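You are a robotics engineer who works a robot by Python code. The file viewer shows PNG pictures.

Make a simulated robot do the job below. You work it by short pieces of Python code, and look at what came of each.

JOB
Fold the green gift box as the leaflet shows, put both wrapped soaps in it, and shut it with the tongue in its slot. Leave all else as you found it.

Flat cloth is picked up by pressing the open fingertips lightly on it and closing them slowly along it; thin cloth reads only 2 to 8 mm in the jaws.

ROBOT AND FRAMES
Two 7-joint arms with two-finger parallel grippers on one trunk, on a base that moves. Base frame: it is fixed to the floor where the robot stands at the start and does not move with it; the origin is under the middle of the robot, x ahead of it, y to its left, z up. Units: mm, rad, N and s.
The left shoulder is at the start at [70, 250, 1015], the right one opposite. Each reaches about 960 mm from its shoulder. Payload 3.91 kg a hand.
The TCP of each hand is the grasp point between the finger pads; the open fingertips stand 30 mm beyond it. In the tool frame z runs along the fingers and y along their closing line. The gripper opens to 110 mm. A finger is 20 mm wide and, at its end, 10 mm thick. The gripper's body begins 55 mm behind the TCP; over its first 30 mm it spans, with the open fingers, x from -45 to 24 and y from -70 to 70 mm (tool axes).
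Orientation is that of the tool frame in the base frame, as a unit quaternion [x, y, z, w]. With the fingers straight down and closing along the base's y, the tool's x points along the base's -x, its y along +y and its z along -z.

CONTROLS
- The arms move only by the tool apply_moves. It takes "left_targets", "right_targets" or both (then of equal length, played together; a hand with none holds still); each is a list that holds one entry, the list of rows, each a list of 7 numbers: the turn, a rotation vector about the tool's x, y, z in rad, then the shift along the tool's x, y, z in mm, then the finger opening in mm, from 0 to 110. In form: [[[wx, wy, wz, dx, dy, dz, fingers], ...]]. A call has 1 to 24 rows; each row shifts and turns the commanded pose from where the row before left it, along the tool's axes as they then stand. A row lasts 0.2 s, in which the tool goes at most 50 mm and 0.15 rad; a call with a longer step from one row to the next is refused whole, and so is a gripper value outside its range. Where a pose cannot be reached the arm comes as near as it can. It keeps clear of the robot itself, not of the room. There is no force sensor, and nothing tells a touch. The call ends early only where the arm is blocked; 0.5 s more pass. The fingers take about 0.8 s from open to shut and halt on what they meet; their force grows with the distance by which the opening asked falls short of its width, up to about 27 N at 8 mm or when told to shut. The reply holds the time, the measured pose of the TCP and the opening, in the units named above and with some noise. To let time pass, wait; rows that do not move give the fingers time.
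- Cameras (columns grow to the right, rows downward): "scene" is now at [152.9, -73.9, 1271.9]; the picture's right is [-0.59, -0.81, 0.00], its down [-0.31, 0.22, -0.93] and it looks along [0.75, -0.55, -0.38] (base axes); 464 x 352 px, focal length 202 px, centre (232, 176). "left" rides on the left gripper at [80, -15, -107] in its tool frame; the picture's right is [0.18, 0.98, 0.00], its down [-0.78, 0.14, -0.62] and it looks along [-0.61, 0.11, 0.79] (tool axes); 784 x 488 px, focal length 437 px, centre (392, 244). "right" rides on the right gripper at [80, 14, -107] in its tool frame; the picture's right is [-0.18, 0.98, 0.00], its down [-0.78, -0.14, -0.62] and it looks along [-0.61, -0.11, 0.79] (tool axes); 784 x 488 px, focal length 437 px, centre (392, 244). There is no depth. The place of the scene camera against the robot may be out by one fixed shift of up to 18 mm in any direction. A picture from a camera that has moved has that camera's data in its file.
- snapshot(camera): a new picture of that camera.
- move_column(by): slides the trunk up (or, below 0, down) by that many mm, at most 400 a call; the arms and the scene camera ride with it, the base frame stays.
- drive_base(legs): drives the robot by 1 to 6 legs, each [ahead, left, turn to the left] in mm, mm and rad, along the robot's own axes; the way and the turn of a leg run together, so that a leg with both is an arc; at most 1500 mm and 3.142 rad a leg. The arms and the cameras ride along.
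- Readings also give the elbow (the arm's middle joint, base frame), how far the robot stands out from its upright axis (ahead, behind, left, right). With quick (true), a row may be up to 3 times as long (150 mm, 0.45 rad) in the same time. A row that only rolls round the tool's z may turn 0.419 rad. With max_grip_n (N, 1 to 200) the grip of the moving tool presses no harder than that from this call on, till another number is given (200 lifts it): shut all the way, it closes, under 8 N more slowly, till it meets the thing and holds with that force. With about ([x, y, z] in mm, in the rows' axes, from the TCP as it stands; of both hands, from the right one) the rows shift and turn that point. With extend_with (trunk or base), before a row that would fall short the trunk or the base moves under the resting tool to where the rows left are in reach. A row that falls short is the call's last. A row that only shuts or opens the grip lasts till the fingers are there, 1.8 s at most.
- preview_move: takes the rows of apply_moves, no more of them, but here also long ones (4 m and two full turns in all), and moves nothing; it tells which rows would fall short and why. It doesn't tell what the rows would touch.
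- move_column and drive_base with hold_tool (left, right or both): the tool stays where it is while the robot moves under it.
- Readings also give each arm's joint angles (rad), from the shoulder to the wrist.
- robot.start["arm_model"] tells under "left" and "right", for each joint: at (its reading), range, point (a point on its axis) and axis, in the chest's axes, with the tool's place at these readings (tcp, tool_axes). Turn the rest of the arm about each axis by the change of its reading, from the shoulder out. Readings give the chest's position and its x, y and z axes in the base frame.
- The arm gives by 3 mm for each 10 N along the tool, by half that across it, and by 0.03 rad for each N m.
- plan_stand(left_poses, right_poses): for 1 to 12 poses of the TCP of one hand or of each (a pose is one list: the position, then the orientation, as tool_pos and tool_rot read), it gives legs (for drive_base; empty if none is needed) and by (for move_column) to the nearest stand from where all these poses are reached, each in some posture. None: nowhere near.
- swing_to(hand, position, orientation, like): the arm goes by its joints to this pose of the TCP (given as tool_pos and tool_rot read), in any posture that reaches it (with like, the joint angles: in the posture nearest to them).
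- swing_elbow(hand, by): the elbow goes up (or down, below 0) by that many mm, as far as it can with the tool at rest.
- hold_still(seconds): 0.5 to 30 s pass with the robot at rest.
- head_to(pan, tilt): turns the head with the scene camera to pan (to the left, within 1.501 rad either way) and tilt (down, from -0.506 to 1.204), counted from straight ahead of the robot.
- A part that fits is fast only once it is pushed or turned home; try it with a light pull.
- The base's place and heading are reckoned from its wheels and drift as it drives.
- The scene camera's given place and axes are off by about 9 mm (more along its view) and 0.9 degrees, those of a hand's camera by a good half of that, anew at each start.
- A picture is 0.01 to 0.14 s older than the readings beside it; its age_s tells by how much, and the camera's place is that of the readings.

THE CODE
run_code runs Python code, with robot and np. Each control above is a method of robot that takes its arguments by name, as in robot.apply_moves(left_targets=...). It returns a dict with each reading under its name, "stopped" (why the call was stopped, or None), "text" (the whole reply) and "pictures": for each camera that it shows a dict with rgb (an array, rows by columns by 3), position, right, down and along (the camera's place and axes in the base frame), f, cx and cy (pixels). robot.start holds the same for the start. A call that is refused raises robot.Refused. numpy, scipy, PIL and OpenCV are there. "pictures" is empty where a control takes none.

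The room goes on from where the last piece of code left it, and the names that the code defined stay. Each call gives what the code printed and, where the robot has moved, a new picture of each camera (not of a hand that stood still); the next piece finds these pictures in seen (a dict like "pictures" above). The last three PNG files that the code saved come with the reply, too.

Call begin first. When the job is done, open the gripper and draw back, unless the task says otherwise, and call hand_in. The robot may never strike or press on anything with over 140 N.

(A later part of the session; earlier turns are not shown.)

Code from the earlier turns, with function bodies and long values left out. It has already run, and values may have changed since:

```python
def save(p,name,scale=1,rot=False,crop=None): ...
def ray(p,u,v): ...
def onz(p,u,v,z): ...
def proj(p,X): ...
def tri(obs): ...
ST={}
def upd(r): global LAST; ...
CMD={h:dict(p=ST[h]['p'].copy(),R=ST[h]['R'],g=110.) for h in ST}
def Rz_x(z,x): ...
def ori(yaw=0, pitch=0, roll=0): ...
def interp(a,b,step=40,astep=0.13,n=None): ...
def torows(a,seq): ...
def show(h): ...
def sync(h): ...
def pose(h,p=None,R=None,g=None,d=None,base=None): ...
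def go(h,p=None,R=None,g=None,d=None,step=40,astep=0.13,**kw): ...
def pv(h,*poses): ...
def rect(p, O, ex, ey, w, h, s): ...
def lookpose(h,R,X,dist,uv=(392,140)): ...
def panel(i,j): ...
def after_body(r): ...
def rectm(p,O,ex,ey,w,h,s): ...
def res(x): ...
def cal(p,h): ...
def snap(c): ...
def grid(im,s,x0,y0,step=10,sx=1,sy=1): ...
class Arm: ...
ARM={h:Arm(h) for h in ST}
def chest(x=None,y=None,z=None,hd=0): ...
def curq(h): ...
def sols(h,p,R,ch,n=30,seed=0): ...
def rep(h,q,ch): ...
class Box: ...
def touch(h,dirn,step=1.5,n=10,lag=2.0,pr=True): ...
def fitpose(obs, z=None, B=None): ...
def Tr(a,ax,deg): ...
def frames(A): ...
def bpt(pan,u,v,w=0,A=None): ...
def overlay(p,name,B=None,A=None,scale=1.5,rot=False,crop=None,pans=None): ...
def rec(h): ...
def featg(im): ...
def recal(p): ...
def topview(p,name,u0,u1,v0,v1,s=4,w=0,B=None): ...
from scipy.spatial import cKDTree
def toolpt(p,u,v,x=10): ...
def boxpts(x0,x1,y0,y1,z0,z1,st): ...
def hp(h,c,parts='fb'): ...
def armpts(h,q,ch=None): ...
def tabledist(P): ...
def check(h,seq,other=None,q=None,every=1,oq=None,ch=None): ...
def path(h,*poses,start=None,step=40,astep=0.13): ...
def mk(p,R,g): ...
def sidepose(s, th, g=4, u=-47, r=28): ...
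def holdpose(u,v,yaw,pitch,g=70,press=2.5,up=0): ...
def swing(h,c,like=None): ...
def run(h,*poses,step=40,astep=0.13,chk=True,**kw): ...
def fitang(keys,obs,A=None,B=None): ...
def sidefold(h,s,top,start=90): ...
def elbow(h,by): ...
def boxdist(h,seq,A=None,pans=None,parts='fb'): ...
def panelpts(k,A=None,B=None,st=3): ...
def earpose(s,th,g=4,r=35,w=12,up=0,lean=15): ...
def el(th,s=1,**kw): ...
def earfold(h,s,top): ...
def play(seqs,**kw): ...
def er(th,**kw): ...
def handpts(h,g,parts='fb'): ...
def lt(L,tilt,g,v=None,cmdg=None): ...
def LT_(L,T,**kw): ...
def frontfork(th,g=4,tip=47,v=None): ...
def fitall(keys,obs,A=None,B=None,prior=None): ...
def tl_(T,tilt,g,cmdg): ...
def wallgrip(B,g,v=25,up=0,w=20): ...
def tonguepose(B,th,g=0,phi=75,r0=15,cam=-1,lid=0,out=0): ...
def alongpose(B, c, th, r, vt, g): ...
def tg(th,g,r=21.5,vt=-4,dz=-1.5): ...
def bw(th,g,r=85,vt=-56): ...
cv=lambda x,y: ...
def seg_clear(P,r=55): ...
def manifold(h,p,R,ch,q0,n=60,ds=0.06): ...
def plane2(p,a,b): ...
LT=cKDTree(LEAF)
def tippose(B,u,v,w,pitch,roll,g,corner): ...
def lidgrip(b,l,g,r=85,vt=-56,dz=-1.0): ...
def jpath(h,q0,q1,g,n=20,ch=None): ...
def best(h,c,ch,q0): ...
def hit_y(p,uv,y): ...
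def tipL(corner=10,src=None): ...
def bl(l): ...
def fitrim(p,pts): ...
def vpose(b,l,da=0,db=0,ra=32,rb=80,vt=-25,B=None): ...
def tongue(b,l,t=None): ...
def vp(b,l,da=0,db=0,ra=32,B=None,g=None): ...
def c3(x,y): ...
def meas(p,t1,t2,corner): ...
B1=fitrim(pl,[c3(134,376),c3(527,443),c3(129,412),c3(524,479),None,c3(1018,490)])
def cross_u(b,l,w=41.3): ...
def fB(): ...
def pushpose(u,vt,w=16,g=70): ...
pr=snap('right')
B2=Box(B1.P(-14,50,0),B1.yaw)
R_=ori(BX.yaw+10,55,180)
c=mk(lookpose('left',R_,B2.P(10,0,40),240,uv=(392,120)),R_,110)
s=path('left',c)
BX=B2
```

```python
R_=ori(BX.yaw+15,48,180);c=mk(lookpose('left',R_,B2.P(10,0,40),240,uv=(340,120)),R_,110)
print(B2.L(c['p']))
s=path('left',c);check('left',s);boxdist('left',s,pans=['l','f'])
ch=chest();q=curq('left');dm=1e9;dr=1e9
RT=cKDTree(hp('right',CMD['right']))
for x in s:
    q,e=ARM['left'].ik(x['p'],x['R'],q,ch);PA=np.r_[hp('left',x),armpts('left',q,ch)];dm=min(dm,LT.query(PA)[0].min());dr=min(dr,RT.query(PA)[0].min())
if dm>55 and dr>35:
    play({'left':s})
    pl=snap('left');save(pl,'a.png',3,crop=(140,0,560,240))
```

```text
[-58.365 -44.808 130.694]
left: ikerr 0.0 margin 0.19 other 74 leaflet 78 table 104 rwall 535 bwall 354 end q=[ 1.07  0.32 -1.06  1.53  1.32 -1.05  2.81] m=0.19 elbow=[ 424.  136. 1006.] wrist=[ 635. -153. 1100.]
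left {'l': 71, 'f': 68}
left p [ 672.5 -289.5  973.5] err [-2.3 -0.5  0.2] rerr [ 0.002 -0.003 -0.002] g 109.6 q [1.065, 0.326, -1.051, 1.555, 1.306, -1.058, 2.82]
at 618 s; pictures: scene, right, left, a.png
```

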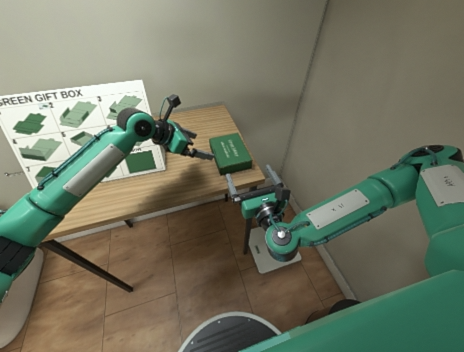

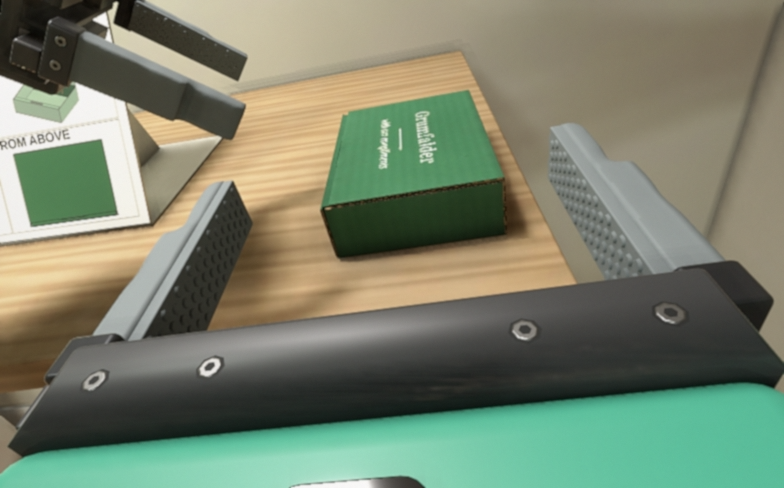

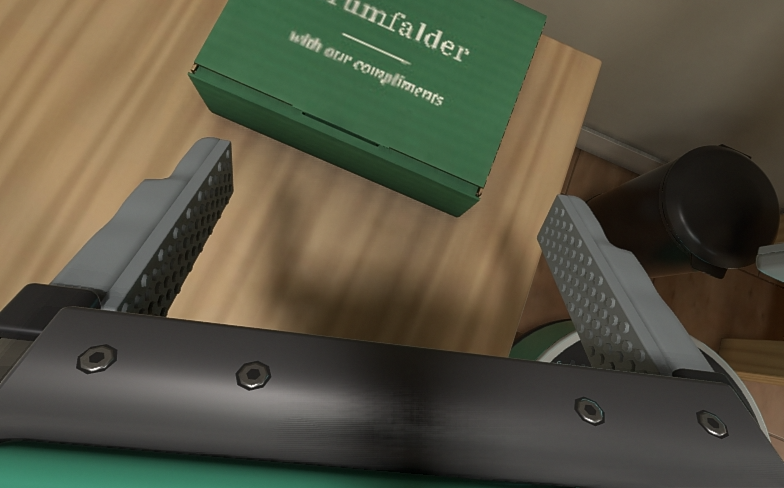

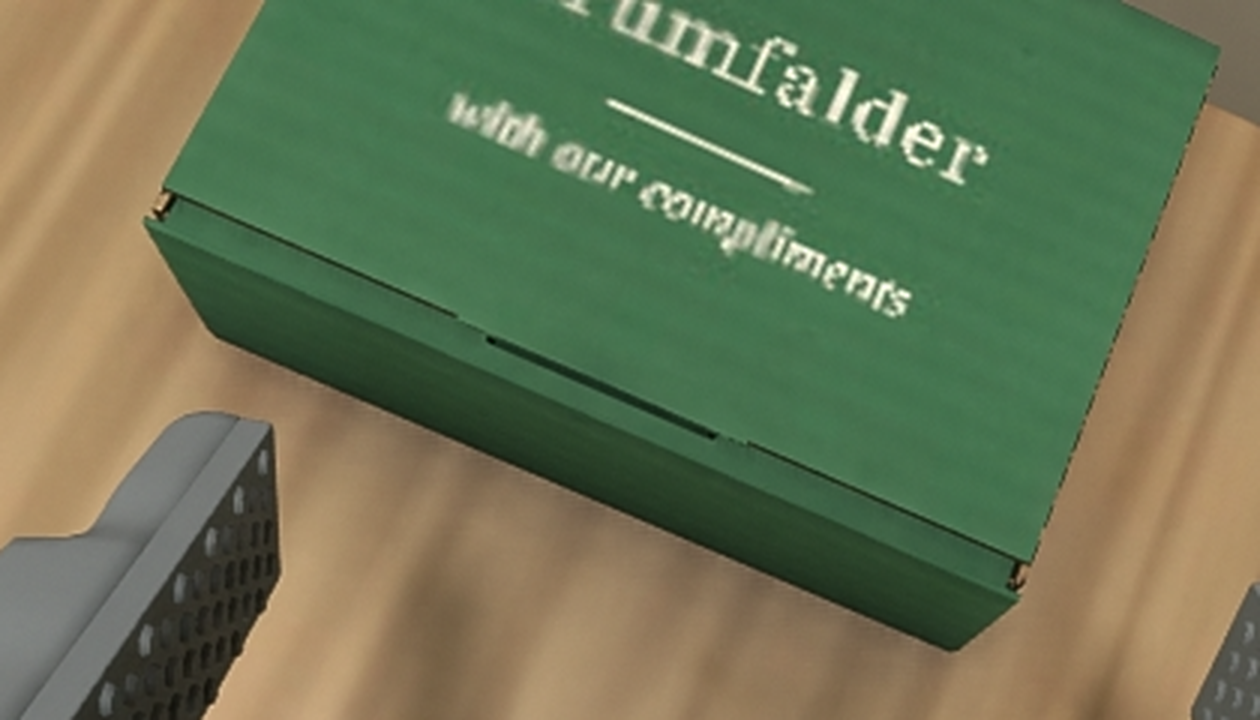

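```python
after_body(robot.move_column(by=120))
run('left',pose('left',d=[-50,40,0]))
upd(robot.hold_still(seconds=3))
robot.head_to(pan=-0.1,tilt=0.8)
save(snap('scene'),'a.png',2.5)
print(ST['left']['g'],ST['right']['g'])
```

```text
{'stopped': None, 'robot x, y, heading': [16.0, -234.2, 0.023], 'chest position': [24.4, -235.7, 1298.7], 'stands out': [723.0, 290.0, 445.0, 626.0], 'left_tool_pos': [672.7, -290.2, 1094.0], 'right_tool_pos': [507.8, -413.2, 1073.9]}
left: ikerr 0.0 margin 0.10 other 60 leaflet 146 table 224 rwall 651 bwall 382 end q=[ 1.02  0.46 -1.05  1.76  1.3  -1.06  2.9 ] m=0.10 elbow=[ 397.  189. 1117.] wrist=[ 583. -115. 1221.]
left p [ 623.8 -249.8 1093.5] err [ 1.1  0.4 -0.5] rerr [0. 0. 0.] g 109.6 q [1.014, 0.468, -1.044, 1.773, 1.292, -1.065, 2.908]
109.6 109.8
at 626 s; pictures: scene, right, left, a.png
```

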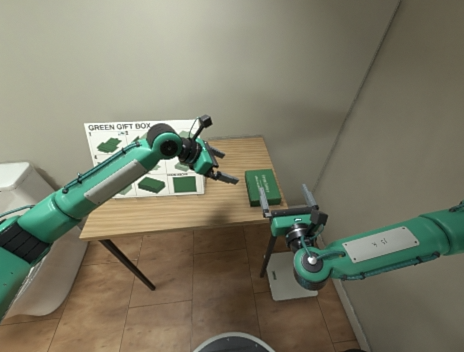

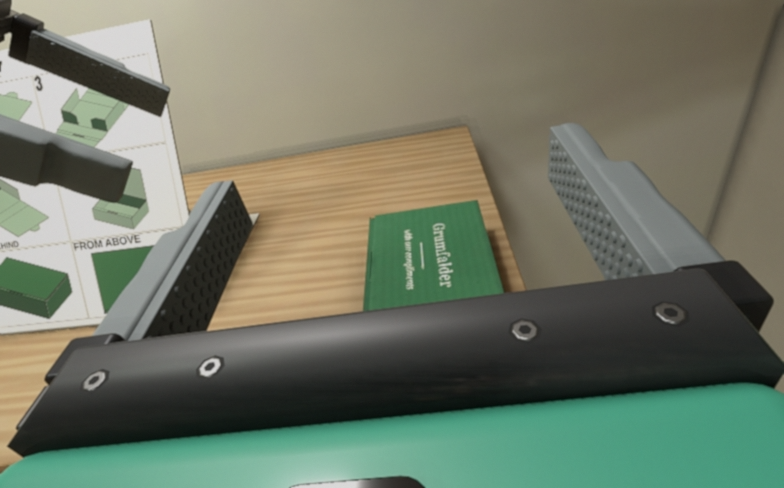

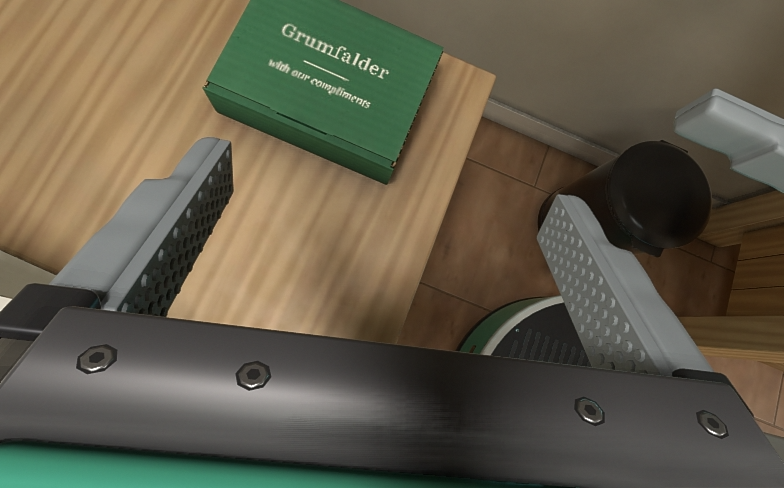

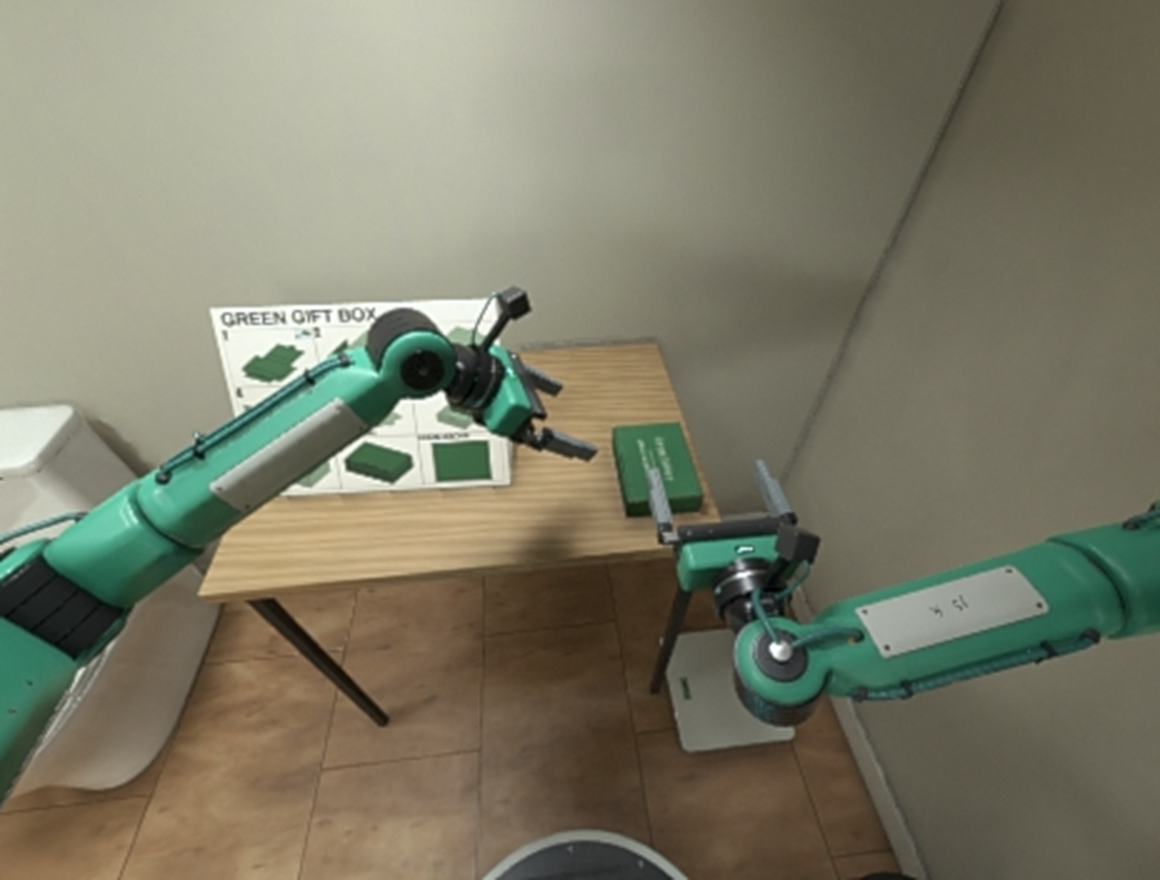

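Request:
hand_in()

```text
Handed in.
```

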